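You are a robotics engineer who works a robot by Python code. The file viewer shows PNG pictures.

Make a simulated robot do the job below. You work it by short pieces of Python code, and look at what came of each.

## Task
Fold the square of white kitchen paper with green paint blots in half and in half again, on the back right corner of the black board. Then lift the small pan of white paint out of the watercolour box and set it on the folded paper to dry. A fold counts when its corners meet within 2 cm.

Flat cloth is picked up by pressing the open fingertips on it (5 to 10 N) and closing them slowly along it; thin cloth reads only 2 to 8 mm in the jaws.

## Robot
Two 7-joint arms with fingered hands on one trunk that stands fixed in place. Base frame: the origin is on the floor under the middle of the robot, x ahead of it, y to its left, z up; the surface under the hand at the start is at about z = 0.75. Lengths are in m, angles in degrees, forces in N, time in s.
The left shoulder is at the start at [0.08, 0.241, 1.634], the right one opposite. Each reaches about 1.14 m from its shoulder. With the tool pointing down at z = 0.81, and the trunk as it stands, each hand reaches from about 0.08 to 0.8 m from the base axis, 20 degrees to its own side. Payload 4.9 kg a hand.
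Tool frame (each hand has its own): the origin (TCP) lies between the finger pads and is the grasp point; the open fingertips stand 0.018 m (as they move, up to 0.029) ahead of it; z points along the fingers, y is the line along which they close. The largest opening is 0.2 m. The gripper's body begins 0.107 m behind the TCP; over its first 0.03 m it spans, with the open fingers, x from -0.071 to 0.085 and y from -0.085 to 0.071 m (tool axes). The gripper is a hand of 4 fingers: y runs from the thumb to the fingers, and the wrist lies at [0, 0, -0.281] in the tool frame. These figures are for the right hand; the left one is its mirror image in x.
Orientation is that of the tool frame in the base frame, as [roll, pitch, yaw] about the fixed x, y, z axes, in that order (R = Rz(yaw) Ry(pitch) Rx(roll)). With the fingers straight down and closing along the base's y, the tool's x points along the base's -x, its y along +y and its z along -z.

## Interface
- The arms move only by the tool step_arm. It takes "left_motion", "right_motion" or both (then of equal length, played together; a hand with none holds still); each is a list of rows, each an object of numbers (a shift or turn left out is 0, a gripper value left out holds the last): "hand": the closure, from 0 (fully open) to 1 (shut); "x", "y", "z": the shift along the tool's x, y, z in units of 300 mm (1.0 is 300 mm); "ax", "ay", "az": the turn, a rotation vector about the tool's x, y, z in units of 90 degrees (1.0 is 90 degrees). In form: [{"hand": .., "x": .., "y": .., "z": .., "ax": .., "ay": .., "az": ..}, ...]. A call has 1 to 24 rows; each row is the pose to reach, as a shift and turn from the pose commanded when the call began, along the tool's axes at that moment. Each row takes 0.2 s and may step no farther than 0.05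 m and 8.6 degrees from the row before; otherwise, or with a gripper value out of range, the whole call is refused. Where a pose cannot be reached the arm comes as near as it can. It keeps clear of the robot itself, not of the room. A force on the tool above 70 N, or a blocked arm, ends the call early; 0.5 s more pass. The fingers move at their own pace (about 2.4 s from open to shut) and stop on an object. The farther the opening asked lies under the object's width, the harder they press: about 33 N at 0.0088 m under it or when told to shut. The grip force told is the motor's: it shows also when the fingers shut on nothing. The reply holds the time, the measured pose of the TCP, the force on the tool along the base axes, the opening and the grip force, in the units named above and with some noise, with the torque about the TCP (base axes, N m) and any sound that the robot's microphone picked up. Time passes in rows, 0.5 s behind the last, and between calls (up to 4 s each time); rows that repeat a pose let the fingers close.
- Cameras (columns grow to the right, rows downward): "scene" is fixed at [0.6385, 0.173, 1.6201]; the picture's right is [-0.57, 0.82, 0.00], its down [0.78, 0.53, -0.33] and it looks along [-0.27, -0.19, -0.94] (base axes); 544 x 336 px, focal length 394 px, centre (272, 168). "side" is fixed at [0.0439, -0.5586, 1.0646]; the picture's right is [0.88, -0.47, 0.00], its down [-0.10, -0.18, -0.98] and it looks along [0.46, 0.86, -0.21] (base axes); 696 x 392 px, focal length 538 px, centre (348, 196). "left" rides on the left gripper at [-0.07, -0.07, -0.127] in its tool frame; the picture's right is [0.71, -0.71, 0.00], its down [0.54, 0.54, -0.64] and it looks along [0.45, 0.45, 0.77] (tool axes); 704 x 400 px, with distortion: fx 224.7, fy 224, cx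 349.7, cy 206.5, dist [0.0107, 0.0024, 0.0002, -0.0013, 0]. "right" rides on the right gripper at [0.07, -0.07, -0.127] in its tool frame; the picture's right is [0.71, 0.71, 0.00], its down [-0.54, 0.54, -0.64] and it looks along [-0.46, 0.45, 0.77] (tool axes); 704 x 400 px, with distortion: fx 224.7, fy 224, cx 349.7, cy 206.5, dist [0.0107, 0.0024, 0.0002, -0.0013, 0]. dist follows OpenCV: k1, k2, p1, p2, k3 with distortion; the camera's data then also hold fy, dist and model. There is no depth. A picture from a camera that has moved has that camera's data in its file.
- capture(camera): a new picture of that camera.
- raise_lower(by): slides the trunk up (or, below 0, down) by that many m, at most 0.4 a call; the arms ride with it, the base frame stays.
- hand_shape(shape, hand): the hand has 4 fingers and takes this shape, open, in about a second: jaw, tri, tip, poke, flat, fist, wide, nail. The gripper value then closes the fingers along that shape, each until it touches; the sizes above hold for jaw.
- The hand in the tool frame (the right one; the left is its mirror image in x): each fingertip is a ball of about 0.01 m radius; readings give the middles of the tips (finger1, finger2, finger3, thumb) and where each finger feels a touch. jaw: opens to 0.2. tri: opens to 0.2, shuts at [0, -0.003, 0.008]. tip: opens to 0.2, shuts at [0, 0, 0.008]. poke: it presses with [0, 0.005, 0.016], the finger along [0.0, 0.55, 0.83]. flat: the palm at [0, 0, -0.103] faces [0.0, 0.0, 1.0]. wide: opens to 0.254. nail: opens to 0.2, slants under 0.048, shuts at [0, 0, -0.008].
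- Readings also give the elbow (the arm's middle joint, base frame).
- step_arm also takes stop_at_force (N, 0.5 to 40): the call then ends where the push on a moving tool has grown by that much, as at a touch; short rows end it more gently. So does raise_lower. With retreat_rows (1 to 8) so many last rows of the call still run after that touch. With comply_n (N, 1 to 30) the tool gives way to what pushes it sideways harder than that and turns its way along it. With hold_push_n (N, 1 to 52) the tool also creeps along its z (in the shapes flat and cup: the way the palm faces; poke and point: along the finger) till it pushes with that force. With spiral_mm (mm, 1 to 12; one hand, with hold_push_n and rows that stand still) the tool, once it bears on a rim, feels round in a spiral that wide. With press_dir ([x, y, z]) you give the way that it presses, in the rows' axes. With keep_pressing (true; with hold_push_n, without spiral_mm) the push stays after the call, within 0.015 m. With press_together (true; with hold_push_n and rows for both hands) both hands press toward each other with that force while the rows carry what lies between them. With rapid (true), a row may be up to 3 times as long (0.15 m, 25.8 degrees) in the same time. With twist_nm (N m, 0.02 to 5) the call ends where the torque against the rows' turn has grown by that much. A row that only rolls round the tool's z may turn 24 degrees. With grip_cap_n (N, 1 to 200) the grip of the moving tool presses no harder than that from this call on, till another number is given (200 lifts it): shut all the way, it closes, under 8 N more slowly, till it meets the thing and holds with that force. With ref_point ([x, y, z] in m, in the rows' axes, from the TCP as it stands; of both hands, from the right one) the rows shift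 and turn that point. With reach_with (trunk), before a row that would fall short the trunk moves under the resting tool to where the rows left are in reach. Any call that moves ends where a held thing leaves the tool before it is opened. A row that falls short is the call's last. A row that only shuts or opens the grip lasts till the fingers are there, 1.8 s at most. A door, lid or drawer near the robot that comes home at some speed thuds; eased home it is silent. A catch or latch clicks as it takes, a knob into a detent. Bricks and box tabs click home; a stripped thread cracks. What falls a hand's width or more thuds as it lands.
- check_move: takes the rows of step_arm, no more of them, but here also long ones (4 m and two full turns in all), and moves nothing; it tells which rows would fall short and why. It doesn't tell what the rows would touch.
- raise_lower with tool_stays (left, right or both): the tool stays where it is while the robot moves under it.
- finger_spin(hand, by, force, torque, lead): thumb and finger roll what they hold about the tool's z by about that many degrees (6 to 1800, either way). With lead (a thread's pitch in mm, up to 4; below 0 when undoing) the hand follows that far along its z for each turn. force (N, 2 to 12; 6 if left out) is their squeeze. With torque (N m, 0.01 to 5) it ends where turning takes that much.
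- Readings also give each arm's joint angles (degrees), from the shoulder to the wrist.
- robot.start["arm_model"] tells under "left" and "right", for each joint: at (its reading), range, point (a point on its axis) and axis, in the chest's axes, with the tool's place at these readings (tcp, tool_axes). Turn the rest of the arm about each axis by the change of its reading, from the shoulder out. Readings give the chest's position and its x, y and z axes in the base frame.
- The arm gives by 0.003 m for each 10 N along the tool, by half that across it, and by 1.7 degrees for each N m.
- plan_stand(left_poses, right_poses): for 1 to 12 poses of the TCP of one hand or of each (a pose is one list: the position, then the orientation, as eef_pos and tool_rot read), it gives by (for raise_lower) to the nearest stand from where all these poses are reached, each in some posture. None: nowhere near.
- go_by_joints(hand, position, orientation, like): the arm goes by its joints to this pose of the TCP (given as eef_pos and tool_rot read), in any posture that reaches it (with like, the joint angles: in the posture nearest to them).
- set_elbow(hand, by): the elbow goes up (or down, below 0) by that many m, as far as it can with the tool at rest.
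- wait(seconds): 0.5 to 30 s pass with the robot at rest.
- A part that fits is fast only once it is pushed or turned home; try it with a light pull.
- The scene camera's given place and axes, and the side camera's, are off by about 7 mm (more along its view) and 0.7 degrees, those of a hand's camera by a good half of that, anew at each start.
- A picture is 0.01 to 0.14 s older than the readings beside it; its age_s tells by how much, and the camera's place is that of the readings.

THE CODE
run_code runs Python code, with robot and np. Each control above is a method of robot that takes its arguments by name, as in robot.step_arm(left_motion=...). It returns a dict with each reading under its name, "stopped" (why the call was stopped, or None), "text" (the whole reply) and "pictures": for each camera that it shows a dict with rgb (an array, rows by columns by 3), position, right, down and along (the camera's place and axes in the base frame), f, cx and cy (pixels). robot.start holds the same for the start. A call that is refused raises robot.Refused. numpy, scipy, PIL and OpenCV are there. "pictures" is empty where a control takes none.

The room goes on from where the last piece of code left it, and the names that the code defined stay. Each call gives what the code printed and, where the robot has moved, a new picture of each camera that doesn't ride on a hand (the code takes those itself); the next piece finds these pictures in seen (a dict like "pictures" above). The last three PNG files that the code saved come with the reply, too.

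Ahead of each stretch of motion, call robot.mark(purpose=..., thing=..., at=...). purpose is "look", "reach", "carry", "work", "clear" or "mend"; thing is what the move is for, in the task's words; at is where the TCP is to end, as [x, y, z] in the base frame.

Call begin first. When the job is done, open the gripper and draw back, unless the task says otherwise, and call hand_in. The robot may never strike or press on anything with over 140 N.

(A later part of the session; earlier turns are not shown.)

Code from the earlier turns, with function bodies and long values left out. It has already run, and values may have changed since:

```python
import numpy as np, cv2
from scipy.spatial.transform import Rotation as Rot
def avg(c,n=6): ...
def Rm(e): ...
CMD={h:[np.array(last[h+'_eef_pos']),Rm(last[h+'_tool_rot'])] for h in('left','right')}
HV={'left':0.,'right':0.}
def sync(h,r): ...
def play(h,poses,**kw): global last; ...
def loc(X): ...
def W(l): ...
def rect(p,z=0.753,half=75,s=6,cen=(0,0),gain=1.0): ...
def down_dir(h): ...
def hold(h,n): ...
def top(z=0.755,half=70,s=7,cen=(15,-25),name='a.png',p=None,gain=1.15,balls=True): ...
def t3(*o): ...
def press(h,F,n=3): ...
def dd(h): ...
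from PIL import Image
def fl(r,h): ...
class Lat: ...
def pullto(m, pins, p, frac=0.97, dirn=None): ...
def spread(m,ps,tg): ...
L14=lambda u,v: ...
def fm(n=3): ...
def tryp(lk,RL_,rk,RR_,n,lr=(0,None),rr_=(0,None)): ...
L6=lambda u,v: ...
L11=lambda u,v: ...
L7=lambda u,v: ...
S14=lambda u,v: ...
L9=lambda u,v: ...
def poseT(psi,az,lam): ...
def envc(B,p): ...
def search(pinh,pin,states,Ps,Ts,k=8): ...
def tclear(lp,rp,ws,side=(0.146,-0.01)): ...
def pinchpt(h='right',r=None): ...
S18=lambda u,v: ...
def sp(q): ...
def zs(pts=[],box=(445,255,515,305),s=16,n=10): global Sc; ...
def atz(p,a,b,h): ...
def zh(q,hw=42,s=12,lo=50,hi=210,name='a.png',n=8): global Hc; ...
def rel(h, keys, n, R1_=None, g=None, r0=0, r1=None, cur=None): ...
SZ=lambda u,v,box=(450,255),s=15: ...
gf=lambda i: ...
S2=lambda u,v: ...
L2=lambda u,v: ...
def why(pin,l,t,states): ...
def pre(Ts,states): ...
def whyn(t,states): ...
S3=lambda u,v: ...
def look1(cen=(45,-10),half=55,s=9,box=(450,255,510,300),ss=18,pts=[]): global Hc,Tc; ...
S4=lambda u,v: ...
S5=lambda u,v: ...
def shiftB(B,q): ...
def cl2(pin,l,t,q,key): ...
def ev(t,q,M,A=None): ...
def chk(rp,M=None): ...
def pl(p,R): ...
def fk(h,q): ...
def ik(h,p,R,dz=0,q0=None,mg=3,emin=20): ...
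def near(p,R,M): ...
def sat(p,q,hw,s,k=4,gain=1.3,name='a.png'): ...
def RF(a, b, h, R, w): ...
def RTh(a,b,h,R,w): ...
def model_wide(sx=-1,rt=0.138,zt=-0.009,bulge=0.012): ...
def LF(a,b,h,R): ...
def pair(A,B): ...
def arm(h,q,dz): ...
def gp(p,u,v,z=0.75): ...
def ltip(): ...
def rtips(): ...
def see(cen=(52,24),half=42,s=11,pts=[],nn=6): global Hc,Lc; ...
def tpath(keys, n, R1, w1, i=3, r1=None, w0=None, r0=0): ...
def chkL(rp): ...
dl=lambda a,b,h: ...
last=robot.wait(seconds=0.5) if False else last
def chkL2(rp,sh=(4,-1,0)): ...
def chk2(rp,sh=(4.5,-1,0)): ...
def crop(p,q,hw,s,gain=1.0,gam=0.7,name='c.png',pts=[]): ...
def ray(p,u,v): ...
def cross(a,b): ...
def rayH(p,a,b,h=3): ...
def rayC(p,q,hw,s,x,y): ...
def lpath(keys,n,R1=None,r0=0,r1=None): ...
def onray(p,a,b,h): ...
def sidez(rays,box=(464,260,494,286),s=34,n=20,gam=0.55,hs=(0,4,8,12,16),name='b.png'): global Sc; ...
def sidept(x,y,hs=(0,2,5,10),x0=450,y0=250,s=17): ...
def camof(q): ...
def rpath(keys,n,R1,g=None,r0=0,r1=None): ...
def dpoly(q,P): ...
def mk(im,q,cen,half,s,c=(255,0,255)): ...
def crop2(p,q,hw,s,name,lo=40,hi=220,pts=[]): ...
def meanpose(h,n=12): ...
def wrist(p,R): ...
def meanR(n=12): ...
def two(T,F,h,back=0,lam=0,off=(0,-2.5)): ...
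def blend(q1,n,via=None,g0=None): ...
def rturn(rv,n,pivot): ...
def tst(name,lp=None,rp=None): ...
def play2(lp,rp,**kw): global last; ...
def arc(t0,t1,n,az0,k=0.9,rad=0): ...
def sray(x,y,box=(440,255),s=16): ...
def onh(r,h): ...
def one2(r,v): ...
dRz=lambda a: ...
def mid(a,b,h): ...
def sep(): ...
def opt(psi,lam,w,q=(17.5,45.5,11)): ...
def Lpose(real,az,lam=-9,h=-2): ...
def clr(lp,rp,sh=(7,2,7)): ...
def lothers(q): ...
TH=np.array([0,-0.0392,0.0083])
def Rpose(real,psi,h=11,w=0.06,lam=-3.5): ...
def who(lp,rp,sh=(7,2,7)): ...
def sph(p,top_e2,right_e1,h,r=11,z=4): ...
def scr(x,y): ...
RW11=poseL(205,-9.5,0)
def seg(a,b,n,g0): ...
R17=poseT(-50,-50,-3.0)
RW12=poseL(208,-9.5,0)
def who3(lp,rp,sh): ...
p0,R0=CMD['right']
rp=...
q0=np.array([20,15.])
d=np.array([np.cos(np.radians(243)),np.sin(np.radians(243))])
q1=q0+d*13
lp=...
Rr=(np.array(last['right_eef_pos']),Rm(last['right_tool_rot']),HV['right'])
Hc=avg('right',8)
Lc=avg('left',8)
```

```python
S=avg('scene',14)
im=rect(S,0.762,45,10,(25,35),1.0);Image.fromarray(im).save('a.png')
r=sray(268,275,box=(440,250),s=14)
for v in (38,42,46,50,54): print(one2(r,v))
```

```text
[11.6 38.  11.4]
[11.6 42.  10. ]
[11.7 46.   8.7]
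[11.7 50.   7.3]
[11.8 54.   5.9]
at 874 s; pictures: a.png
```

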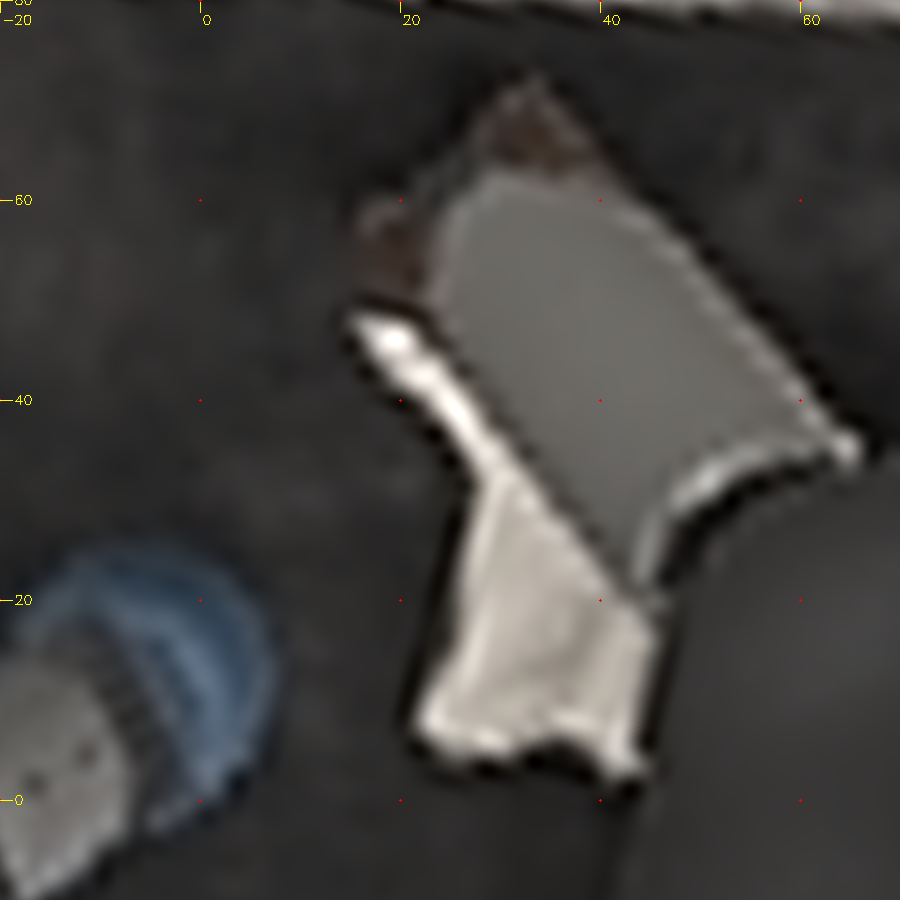

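```python
def out_path(Rc,w0,goal=(70,6,38),psi=-22,w1=0.05):
    p0,R0=CMD['right']
    rp=[(p0+dl(*q),Rc,None) for q in [(0,-0.5,3),(0,-1,6),(0.3,-1,10),(0.6,-1,15),(1.5,-1,21),(4,-2,27)]]
    th0=rp[-1][0]+Rc@(TH+np.array([0,-(w0-0.06)/2,0]));th1=W(goal)+dl(0,0,6);Rg=poseT(psi,psi,-3)
    rv=Rot.from_matrix(Rg@Rc.T).as_rotvec()
    for j in range(1,11):
        t=min(j/8,1);w=w0+(w1-w0)*min(j/6,1);R=Rot.from_rotvec(rv*t).as_matrix()@Rc;s=0.5*t+0.5*(3*t*t-2*t**3)
        rp.append((th0+(th1-th0)*s+dl(0,0,5*np.sin(np.pi*t))-R@(TH+np.array([0,-(w-0.06)/2,0])),R,1-w/0.2))
    return rp
rp=out_path(R17,0.135,goal=(72,10,34),psi=-15)
print(chk2(rp,sh=(5,2,0)));tst('x',rp=rp)
robot.mark(purpose='clear',thing='kitchen paper',at=[float(x) for x in rp[-1][0]])
play('right',rp);sync('right',last)
print(rtips())
Hc=avg('right',16);HB6=Hc
top(z=0.756,half=45,s=11,cen=(35,32),name='a.png',p=Hc,gain=1.15)
zs([],box=(440,250,520,305),s=14)
S=avg('scene',12)
im=rect(S,0.756,45,10,(35,32),1.0);Image.fromarray(im).save('c.png')
print(loc(np.array(Hc['position'])))
```

```text
[(32, 22), (31, 22), (32, 22), (31, 21), (32, 20), (33, 17), (32, 14), (31, 12), (31, 15), (31, 20), (33, 24), (34, 30), (36, 26), (37, 24), (37, 24), (37, 24)]
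x | ['every row is in reach']
t 877.6 stopped None | pos [0.6599, 0.0304, 0.7955] rot [175.4, 1.0, 35.2] F [-0.3, 0.3, -0.5] w 0.0498 gf 0.0
(array([70.8,  9.4, 33.8]), array([137.2,  -9.2,  38.2]))
[ 49.0109  91.344  161.9   ]
at 878 s; pictures: scene, side, a.png, b.png, c.png
```

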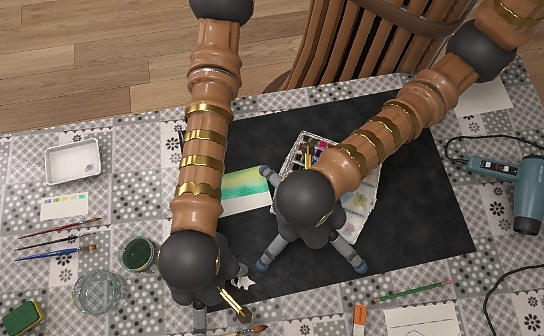

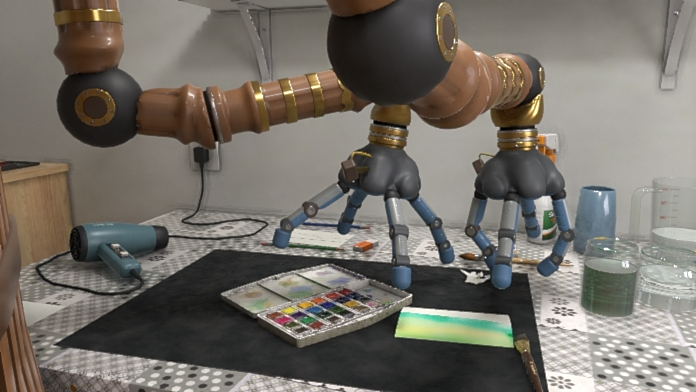

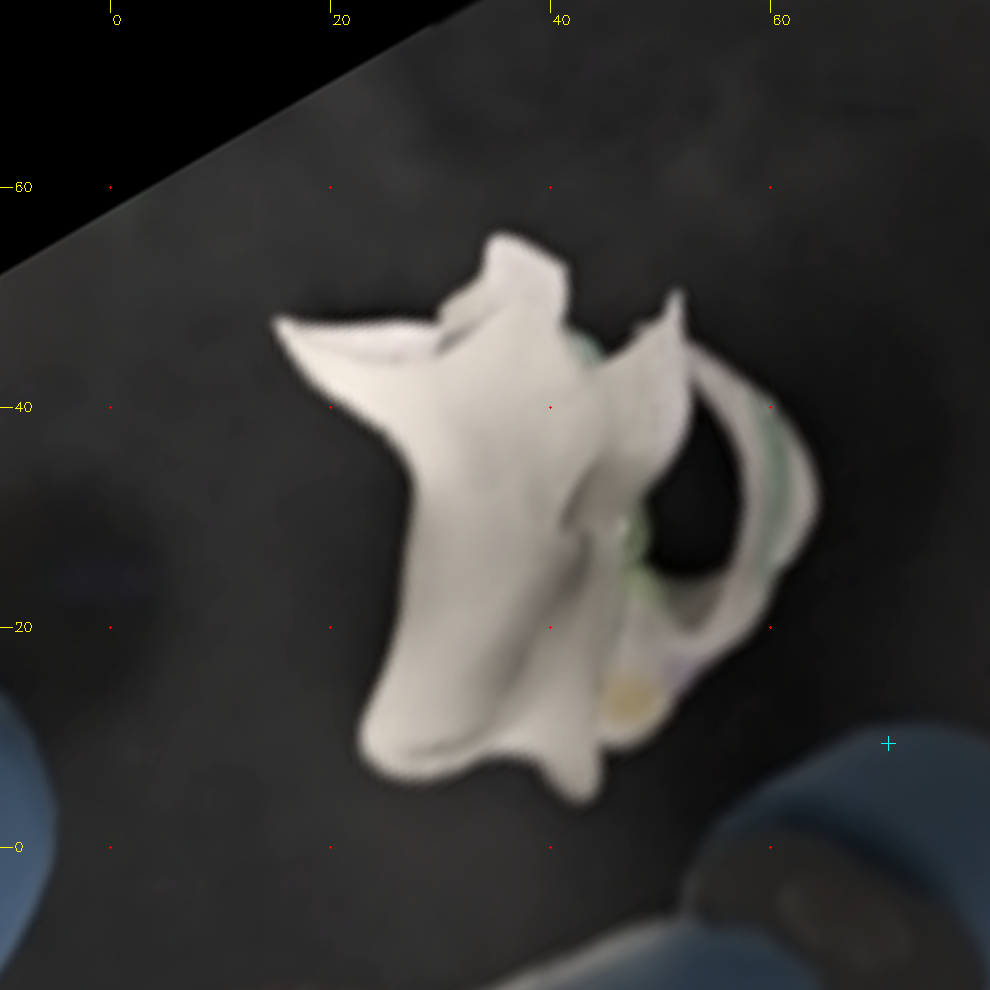

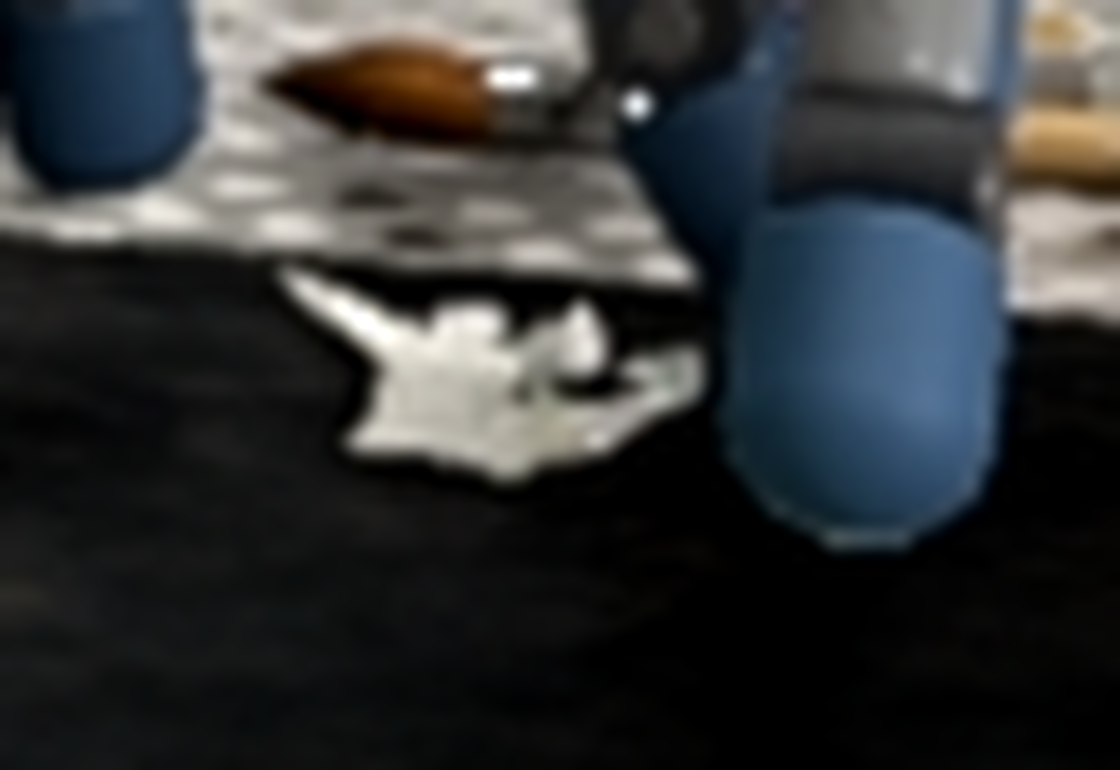

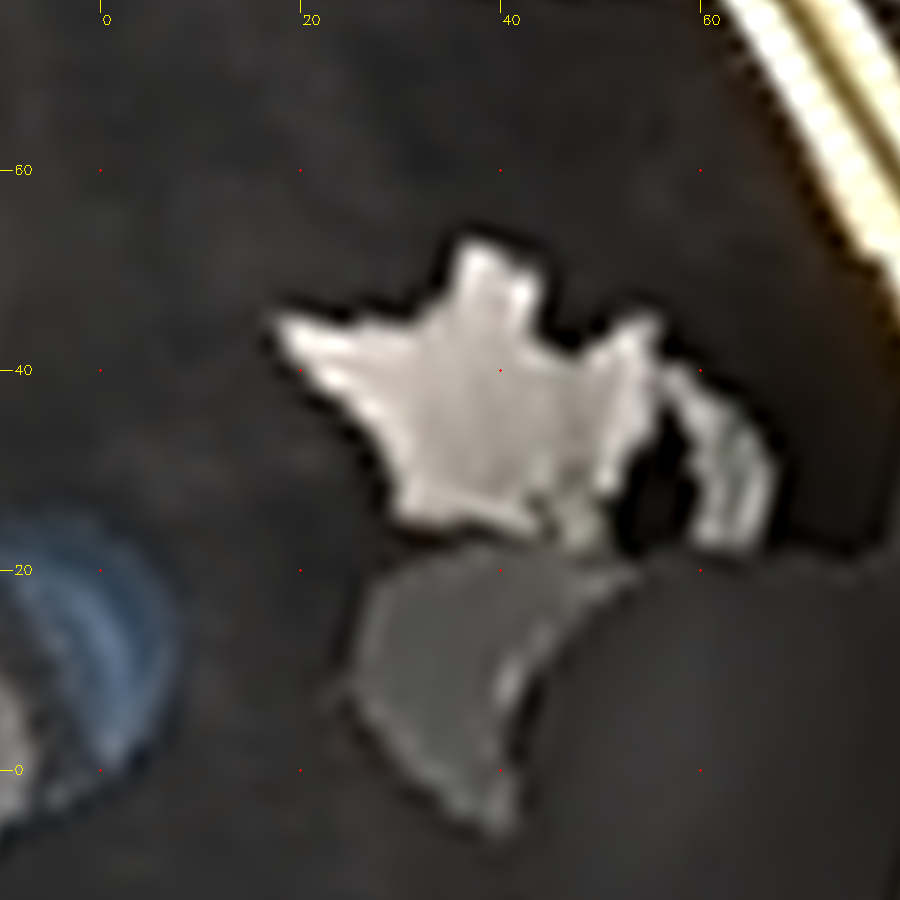

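```python
lp=lpath([(4,(12,12,31)),(7,(22.5,12.5,19)),(9,(23.3,12.8,11)),(12,(21,11.8,-3))],13,RW11,r1=6)
rp=tpath([(4,(68,26,35)),(8,(57,39,30)),(11,(50.5,42.5,23))],13,R17,0.135,r0=3,r1=12,w0=0.05)
print([clr(a,b,sh=(5,0,0)) for a,b in zip(lp,rp)]);tst('x',lp,rp)
```

```text
[(28, 28), (24, 31), (21, 35), (18, 31), (16, 25), (15, 19), (16, 12), (17, 8), (18, 1), (17, 1), (17, 6), (18, 10), (18, 10)]
x | ['every row is in reach']
at 878 s; pictures: scene, side
```

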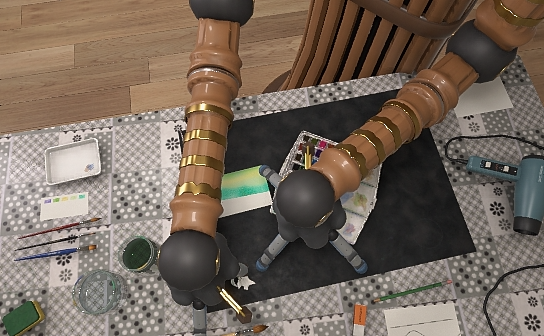

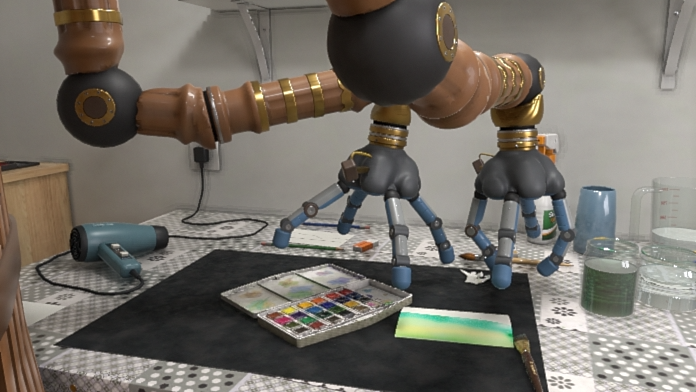

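```python
R18=poseT(-22,-22,-3.8)
rp=tpath([(4,(68,24,35)),(8,(57,38,30)),(11,(51.5,43,24))],13,R18,0.07,r0=0,r1=10,w0=0.05)
print([clr(a,b,sh=(5,0,0)) for a,b in zip(lp,rp)]);tst('x',lp,rp)
robot.mark(purpose='work',thing='kitchen paper',at=[float(x) for x in rp[-1][0]+dl(-5,3,-13)])
play2(lp,rp)
print(rtips(),ltip())
Hc=avg('right',8)
top(z=0.756,half=45,s=11,cen=(35,32),name='a.png',p=Hc,gain=1.15)
zs([],box=(440,250,520,305),s=14)
print(loc(np.array(Hc['position'])))
```

```text
[(28, 26), (24, 27), (21, 28), (17, 29), (14, 31), (12, 33), (13, 35), (14, 37), (15, 37), (16, 38), (17, 40), (19, 40), (19, 40)]
x | ['every row is in reach']
t 880.7 stopped None | pos [0.4722, 0.1249, 0.7676] rot [-173.2, 0.0, 75.7] F [-2.6, 0.9, 13.0] w 0.253 gf 0.1
t 880.7 stopped None | pos [0.668, 0.0571, 0.7876] rot [176.1, 0.4, 29.1] F [-0.5, 0.4, 0.7] w 0.0695 gf 0.0
(array([52. , 42.2, 25.1]), array([135.6,   9.3,  31.3])) [24.4 12.8  8.9]
[ 47.3395 119.5783 156.9   ]
at 884 s; pictures: scene, side, a.png, b.png
```

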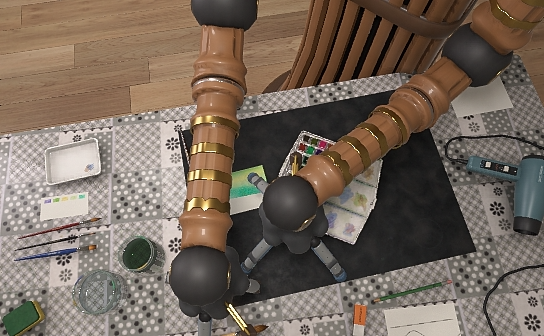

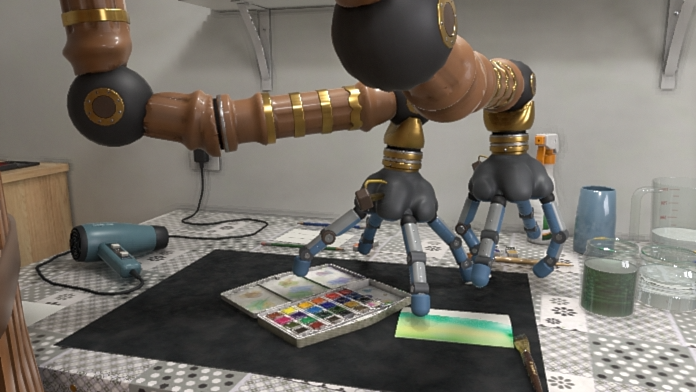

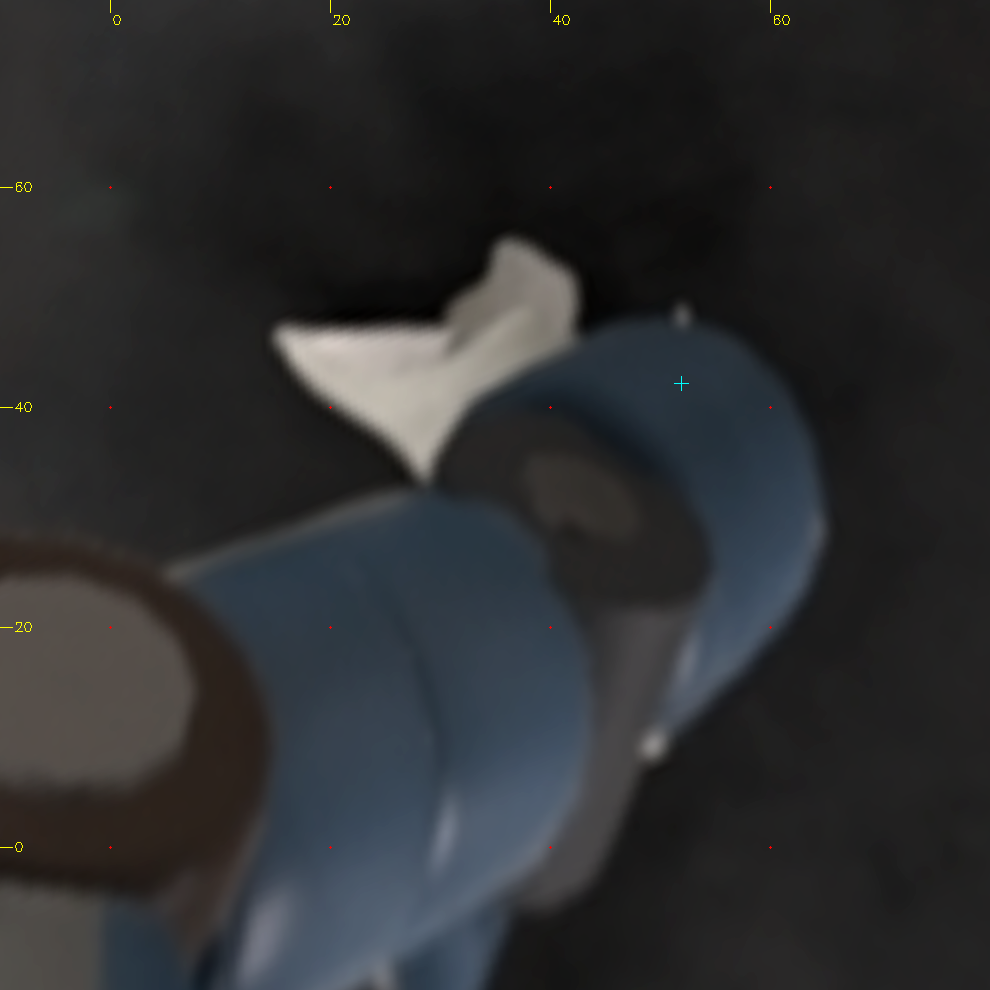

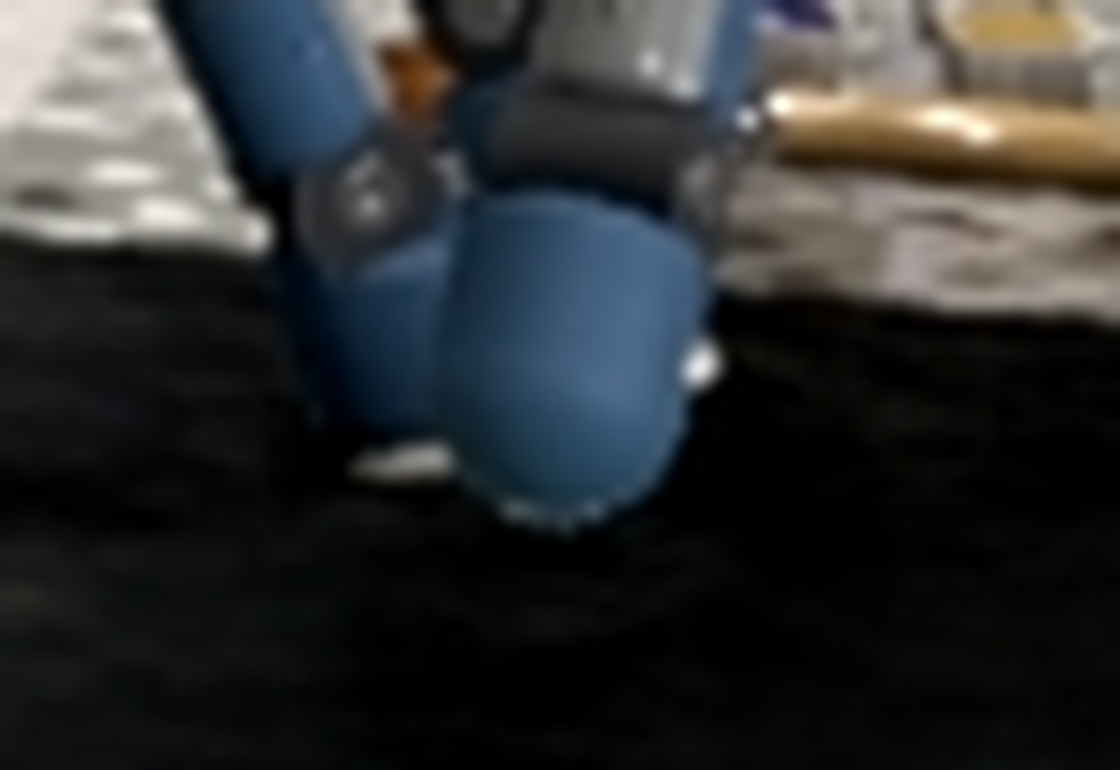

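```python
p0,R0=CMD['right']
rp=[(p0+dl(*q),R0,None) for q in [(0,0,-3),(-0.3,0,-6),(-1.5,0.5,-9),(-3,1.2,-11.5),(-4.5,2,-13),(-5.5,2.6,-14),(-6,3,-14)]]
play('right',rp)
play('right',hold('right',6),hold_push_n=16,press_dir=down_dir('right'),keep_pressing=True)
print(rtips(),ltip())
Hc=avg('right',6)
top(z=0.756,half=45,s=11,cen=(35,32),name='c.png',p=Hc,gain=1.15)
q0=np.array([21,11.8]);d=np.array([np.cos(np.radians(238)),np.sin(np.radians(238))])
lp=lpath([(2,(*(q0+d*2),-4.5)),(9,(*(q0+d*15),-5))],12,RW11)
play('left',lp)
print(rtips(),ltip(),last['right_ft_force'])
Hc=avg('right',8)
top(z=0.756,half=45,s=11,cen=(35,32),name='a.png',p=Hc,gain=1.15)
zs([],box=(440,250,520,305),s=14)
```

```text
t 885.6 stopped None | pos [0.6659, 0.0632, 0.7742] rot [176.3, 0.1, 29.0] F [0.9, 0.0, 2.1] w 0.0695 gf 0.0
t 887.7 stopped None | pos [0.6647, 0.0644, 0.7729] rot [177.6, 0.2, 29.0] F [-1.5, -2.1, 17.4] w 0.0695 gf 0.1
(array([45.9, 45.3, 11.2]), array([128.3,  12.8,  15.4])) [24.1 12.9 10.2]
t 895.0 stopped None | pos [0.4611, 0.1207, 0.766] rot [-173.7, -0.2, 76.5] F [6.2, 1.7, 13.0] w 0.253 gf 0.0
(array([45.3, 45.9, 11.9]), array([128. ,  12.7,  15.4])) [17.2  3.2  8. ] [-2.8, -2.4, 15.2]
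at 895 s; pictures: scene, side, c.png, a.png, b.png
```

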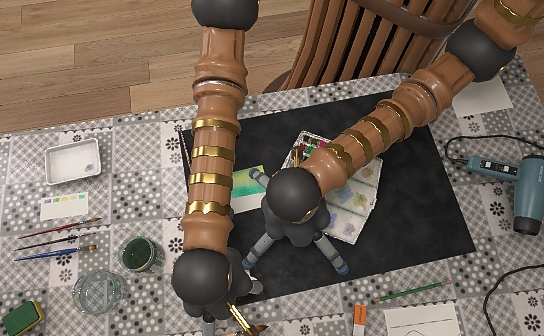

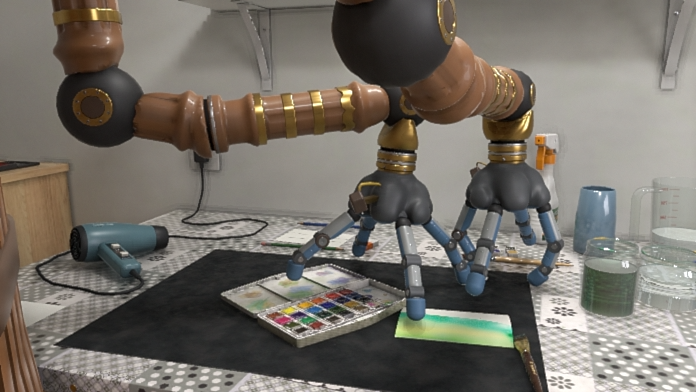

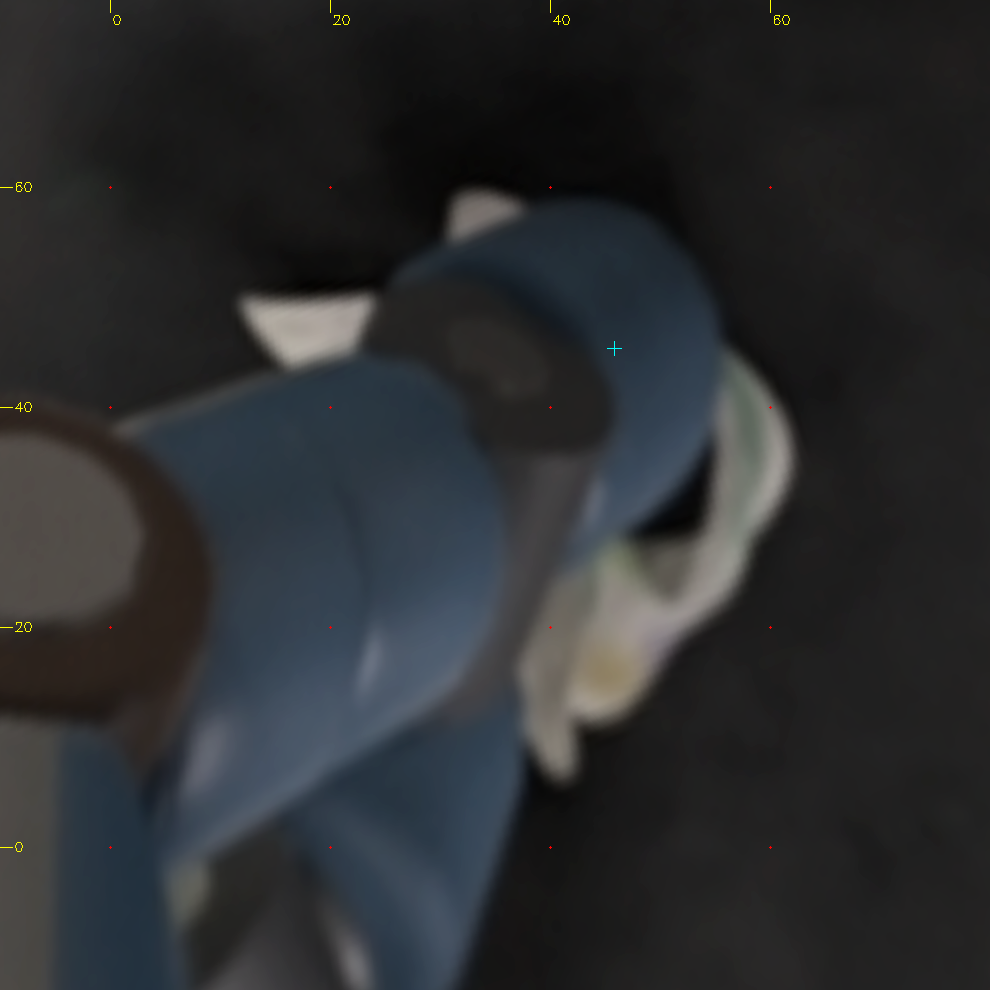

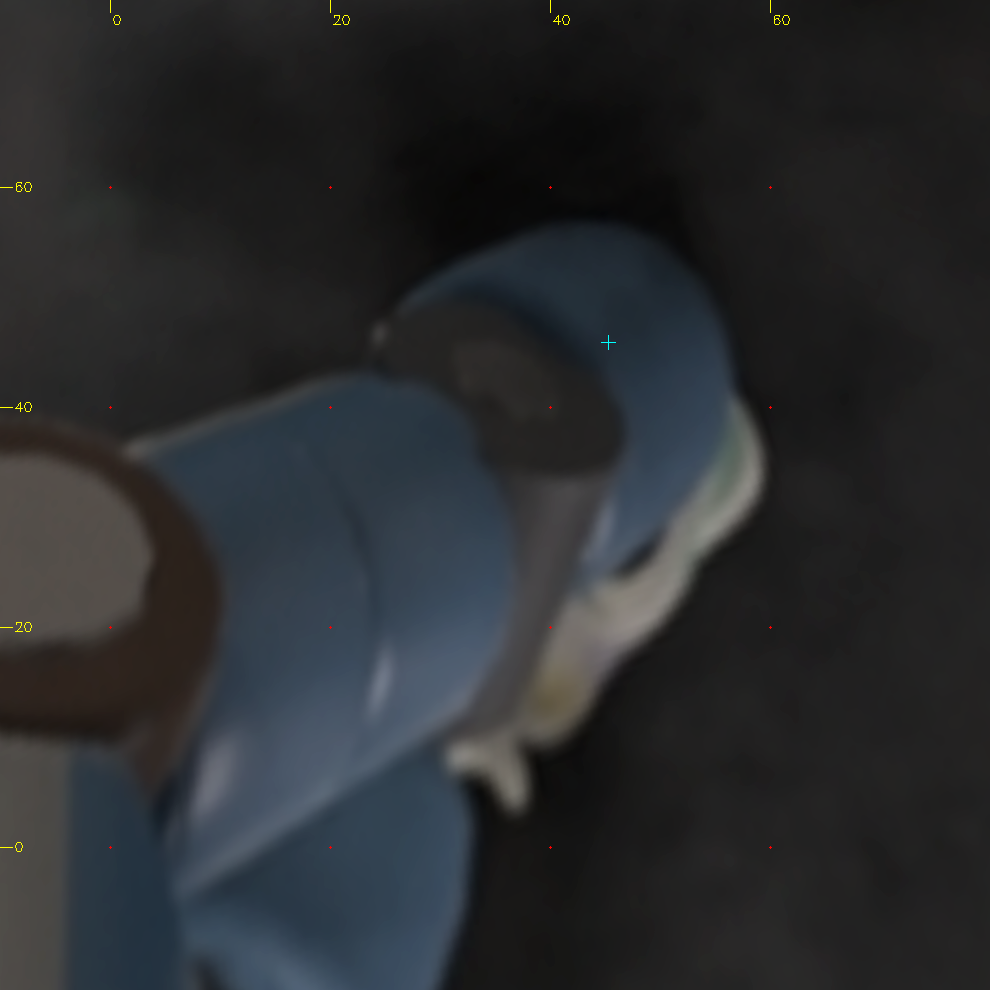

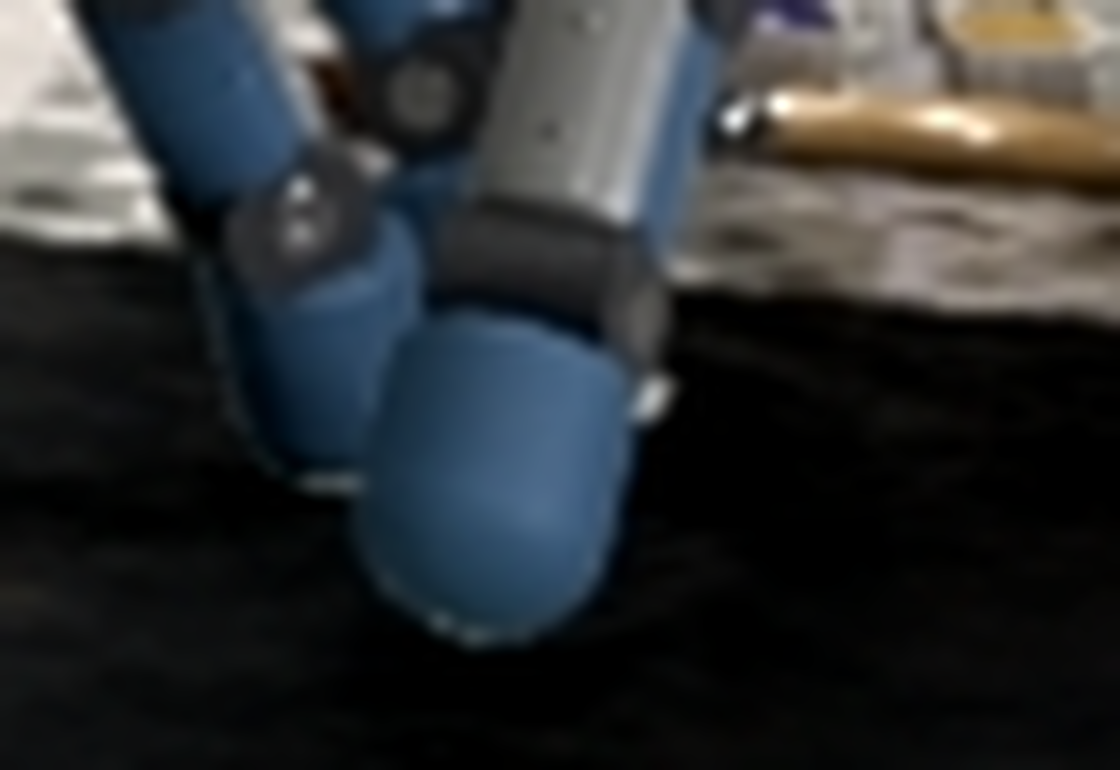

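```python
q1=q0+d*15
lp=lpath([(2,(q1[0]+2,q1[1]+2.5,0)),(4,(q1[0]+3,q1[1]+4,9)),(6,(q1[0]+2.5,q1[1]+4,21)),(7,(q1[0],q1[1]+3,29)),(10,(-18,0,42))],11,RW11)
robot.mark(purpose='clear',thing='kitchen paper',at=[float(x) for x in lp[-1][0]])
play('left',lp)
Hc=avg('right',6)
top(z=0.756,half=45,s=11,cen=(32,30),name='c.png',p=Hc,gain=1.15)
rp=out_path(R18,0.07,goal=(70,6,34),psi=-13)
print(chk2(rp,sh=(5,2,0)));tst('x',rp=rp)
play('right',rp);sync('right',last)
print(rtips())
Hc=avg('right',16);HB7=Hc
top(z=0.756,half=45,s=11,cen=(32,30),name='a.png',p=Hc,gain=1.15)
zs([],box=(440,250,520,305),s=14)
print(loc(np.array(Hc['position'])))
```

```text
t 897.8 stopped None | pos [0.432, 0.1418, 0.8072] rot [-170.1, 0.1, 75.8] F [0.2, -0.1, 0.5] w 0.253 gf 0.0
[(43, 47), (43, 46), (43, 46), (44, 46), (45, 46), (46, 44), (45, 44), (44, 43), (43, 40), (42, 37), (42, 34), (42, 32), (42, 28), (43, 25), (43, 25), (43, 25)]
x | ['every row is in reach']
t 906.5 stopped None | pos [0.6588, 0.0312, 0.7959] rot [175.8, -0.2, 37.3] F [0.2, 0.1, -0.1] w 0.0502 gf 0.0
(array([68.8,  8.5, 33.4]), array([137. ,  -8.9,  37.9]))
[ 41.8261  81.9675 165.    ]
at 907 s; pictures: scene, side, c.png, a.png, b.png
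```

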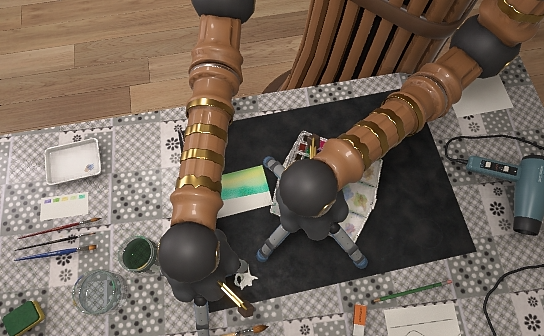

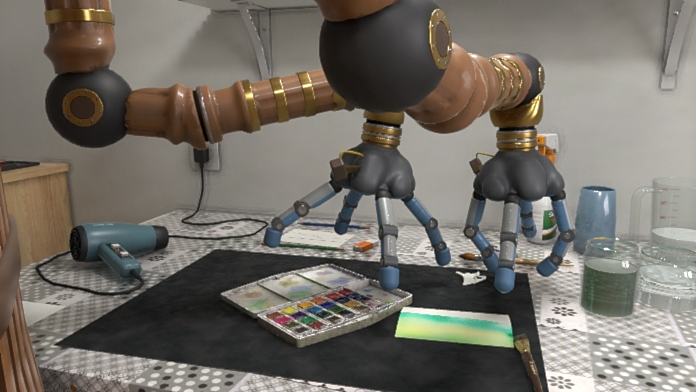

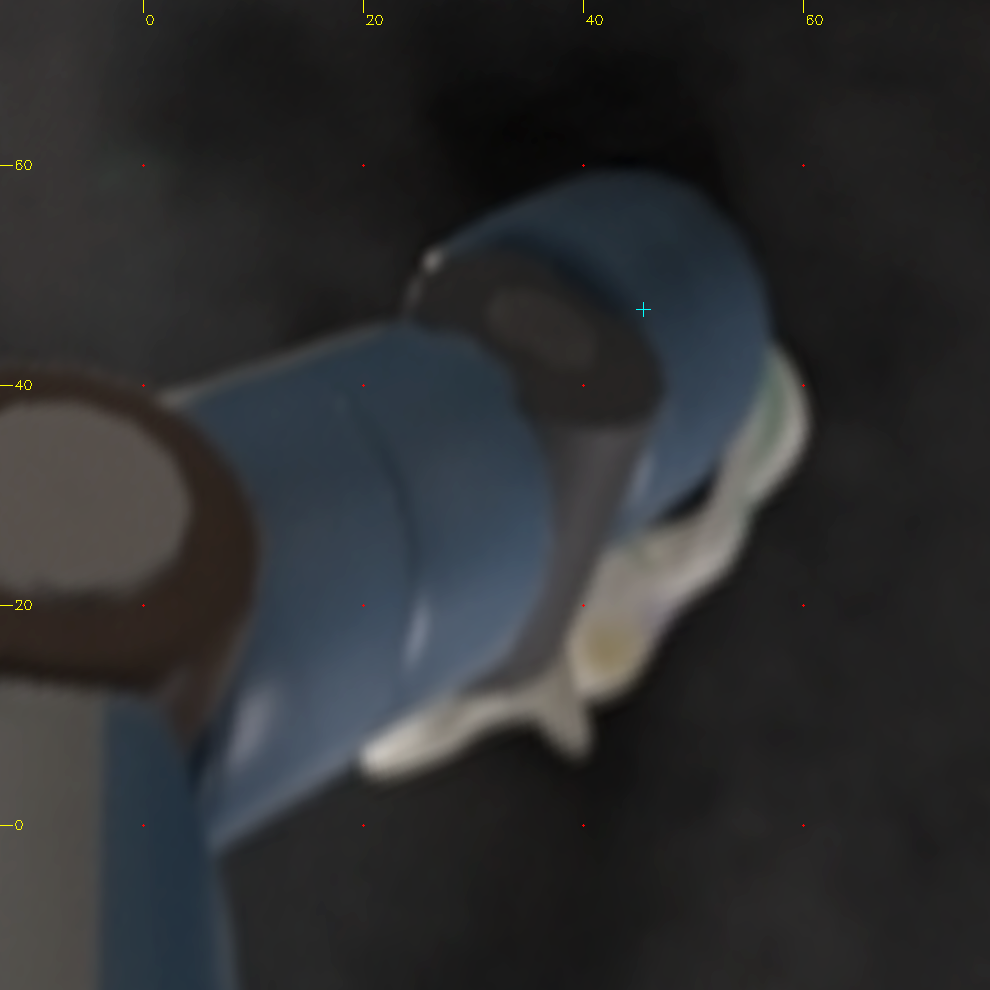

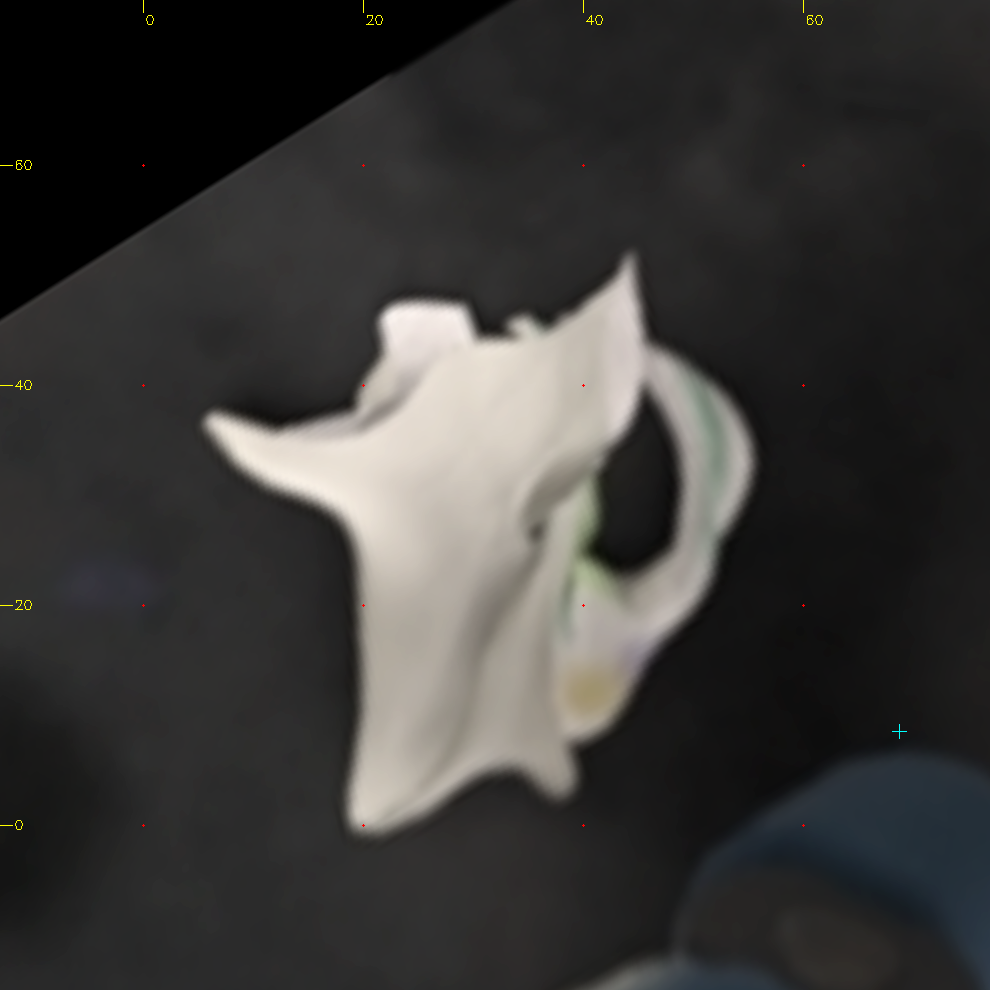

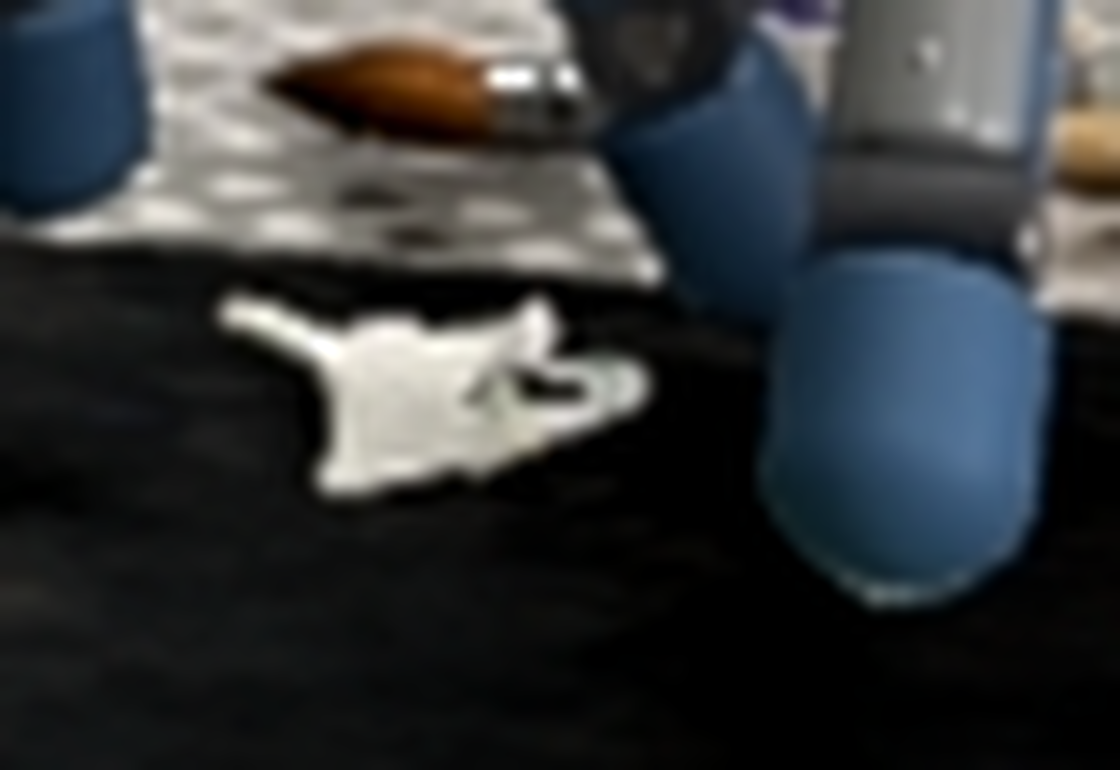

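```python
R19=poseT(-9,-9,-3.2)
lp=lpath([(4,(10,13,33)),(7,(21,19.5,20)),(9,(22,20,12)),(12,(19.7,19,-3))],14,RW11)
rp=tpath([(3,(64,26,36)),(6,(48,48,35)),(9,(26,50,32)),(12,(12.5,42,26))],14,R19,0.145,r0=3,r1=12,w0=0.05)
print([clr(a,b,sh=(5,0,0)) for a,b in zip(lp,rp)]);tst('x',lp,rp)
robot.mark(purpose='mend',thing='kitchen paper',at=[float(x) for x in rp[-1][0]+dl(17,7,-15)])
play2(lp,rp)
print(rtips(),ltip())
Hc=avg('right',8)
top(z=0.756,half=45,s=11,cen=(28,32),name='a.png',p=Hc,gain=1.15)
zs([],box=(440,250,520,305),s=14)
print(loc(np.array(Hc['position'])))
```

```text
[(32, 30), (26, 36), (20, 42), (15, 45), (13, 50), (13, 53), (12, 53), (10, 51), (7, 46), (5, 40), (3, 35), (2, 30), (2, 30), (2, 30)]
x | ['every row is in reach']
t 909.7 stopped None | pos [0.4752, 0.1316, 0.767] rot [-173.2, 0.0, 75.7] F [-2.6, -0.1, 13.2] w 0.253 gf 0.1
t 909.7 stopped None | pos [0.6695, 0.0573, 0.791] rot [176.6, 0.2, 41.6] F [0.1, 0.4, -0.4] w 0.143 gf 0.0
(array([13.1, 39.7, 25.8]), array([174.8,  14.4,  35.7])) [23.4 20.   9.1]
[ 28.7938 106.7118 158.9   ]
at 910 s; pictures: scene, side, a.png, b.png
```

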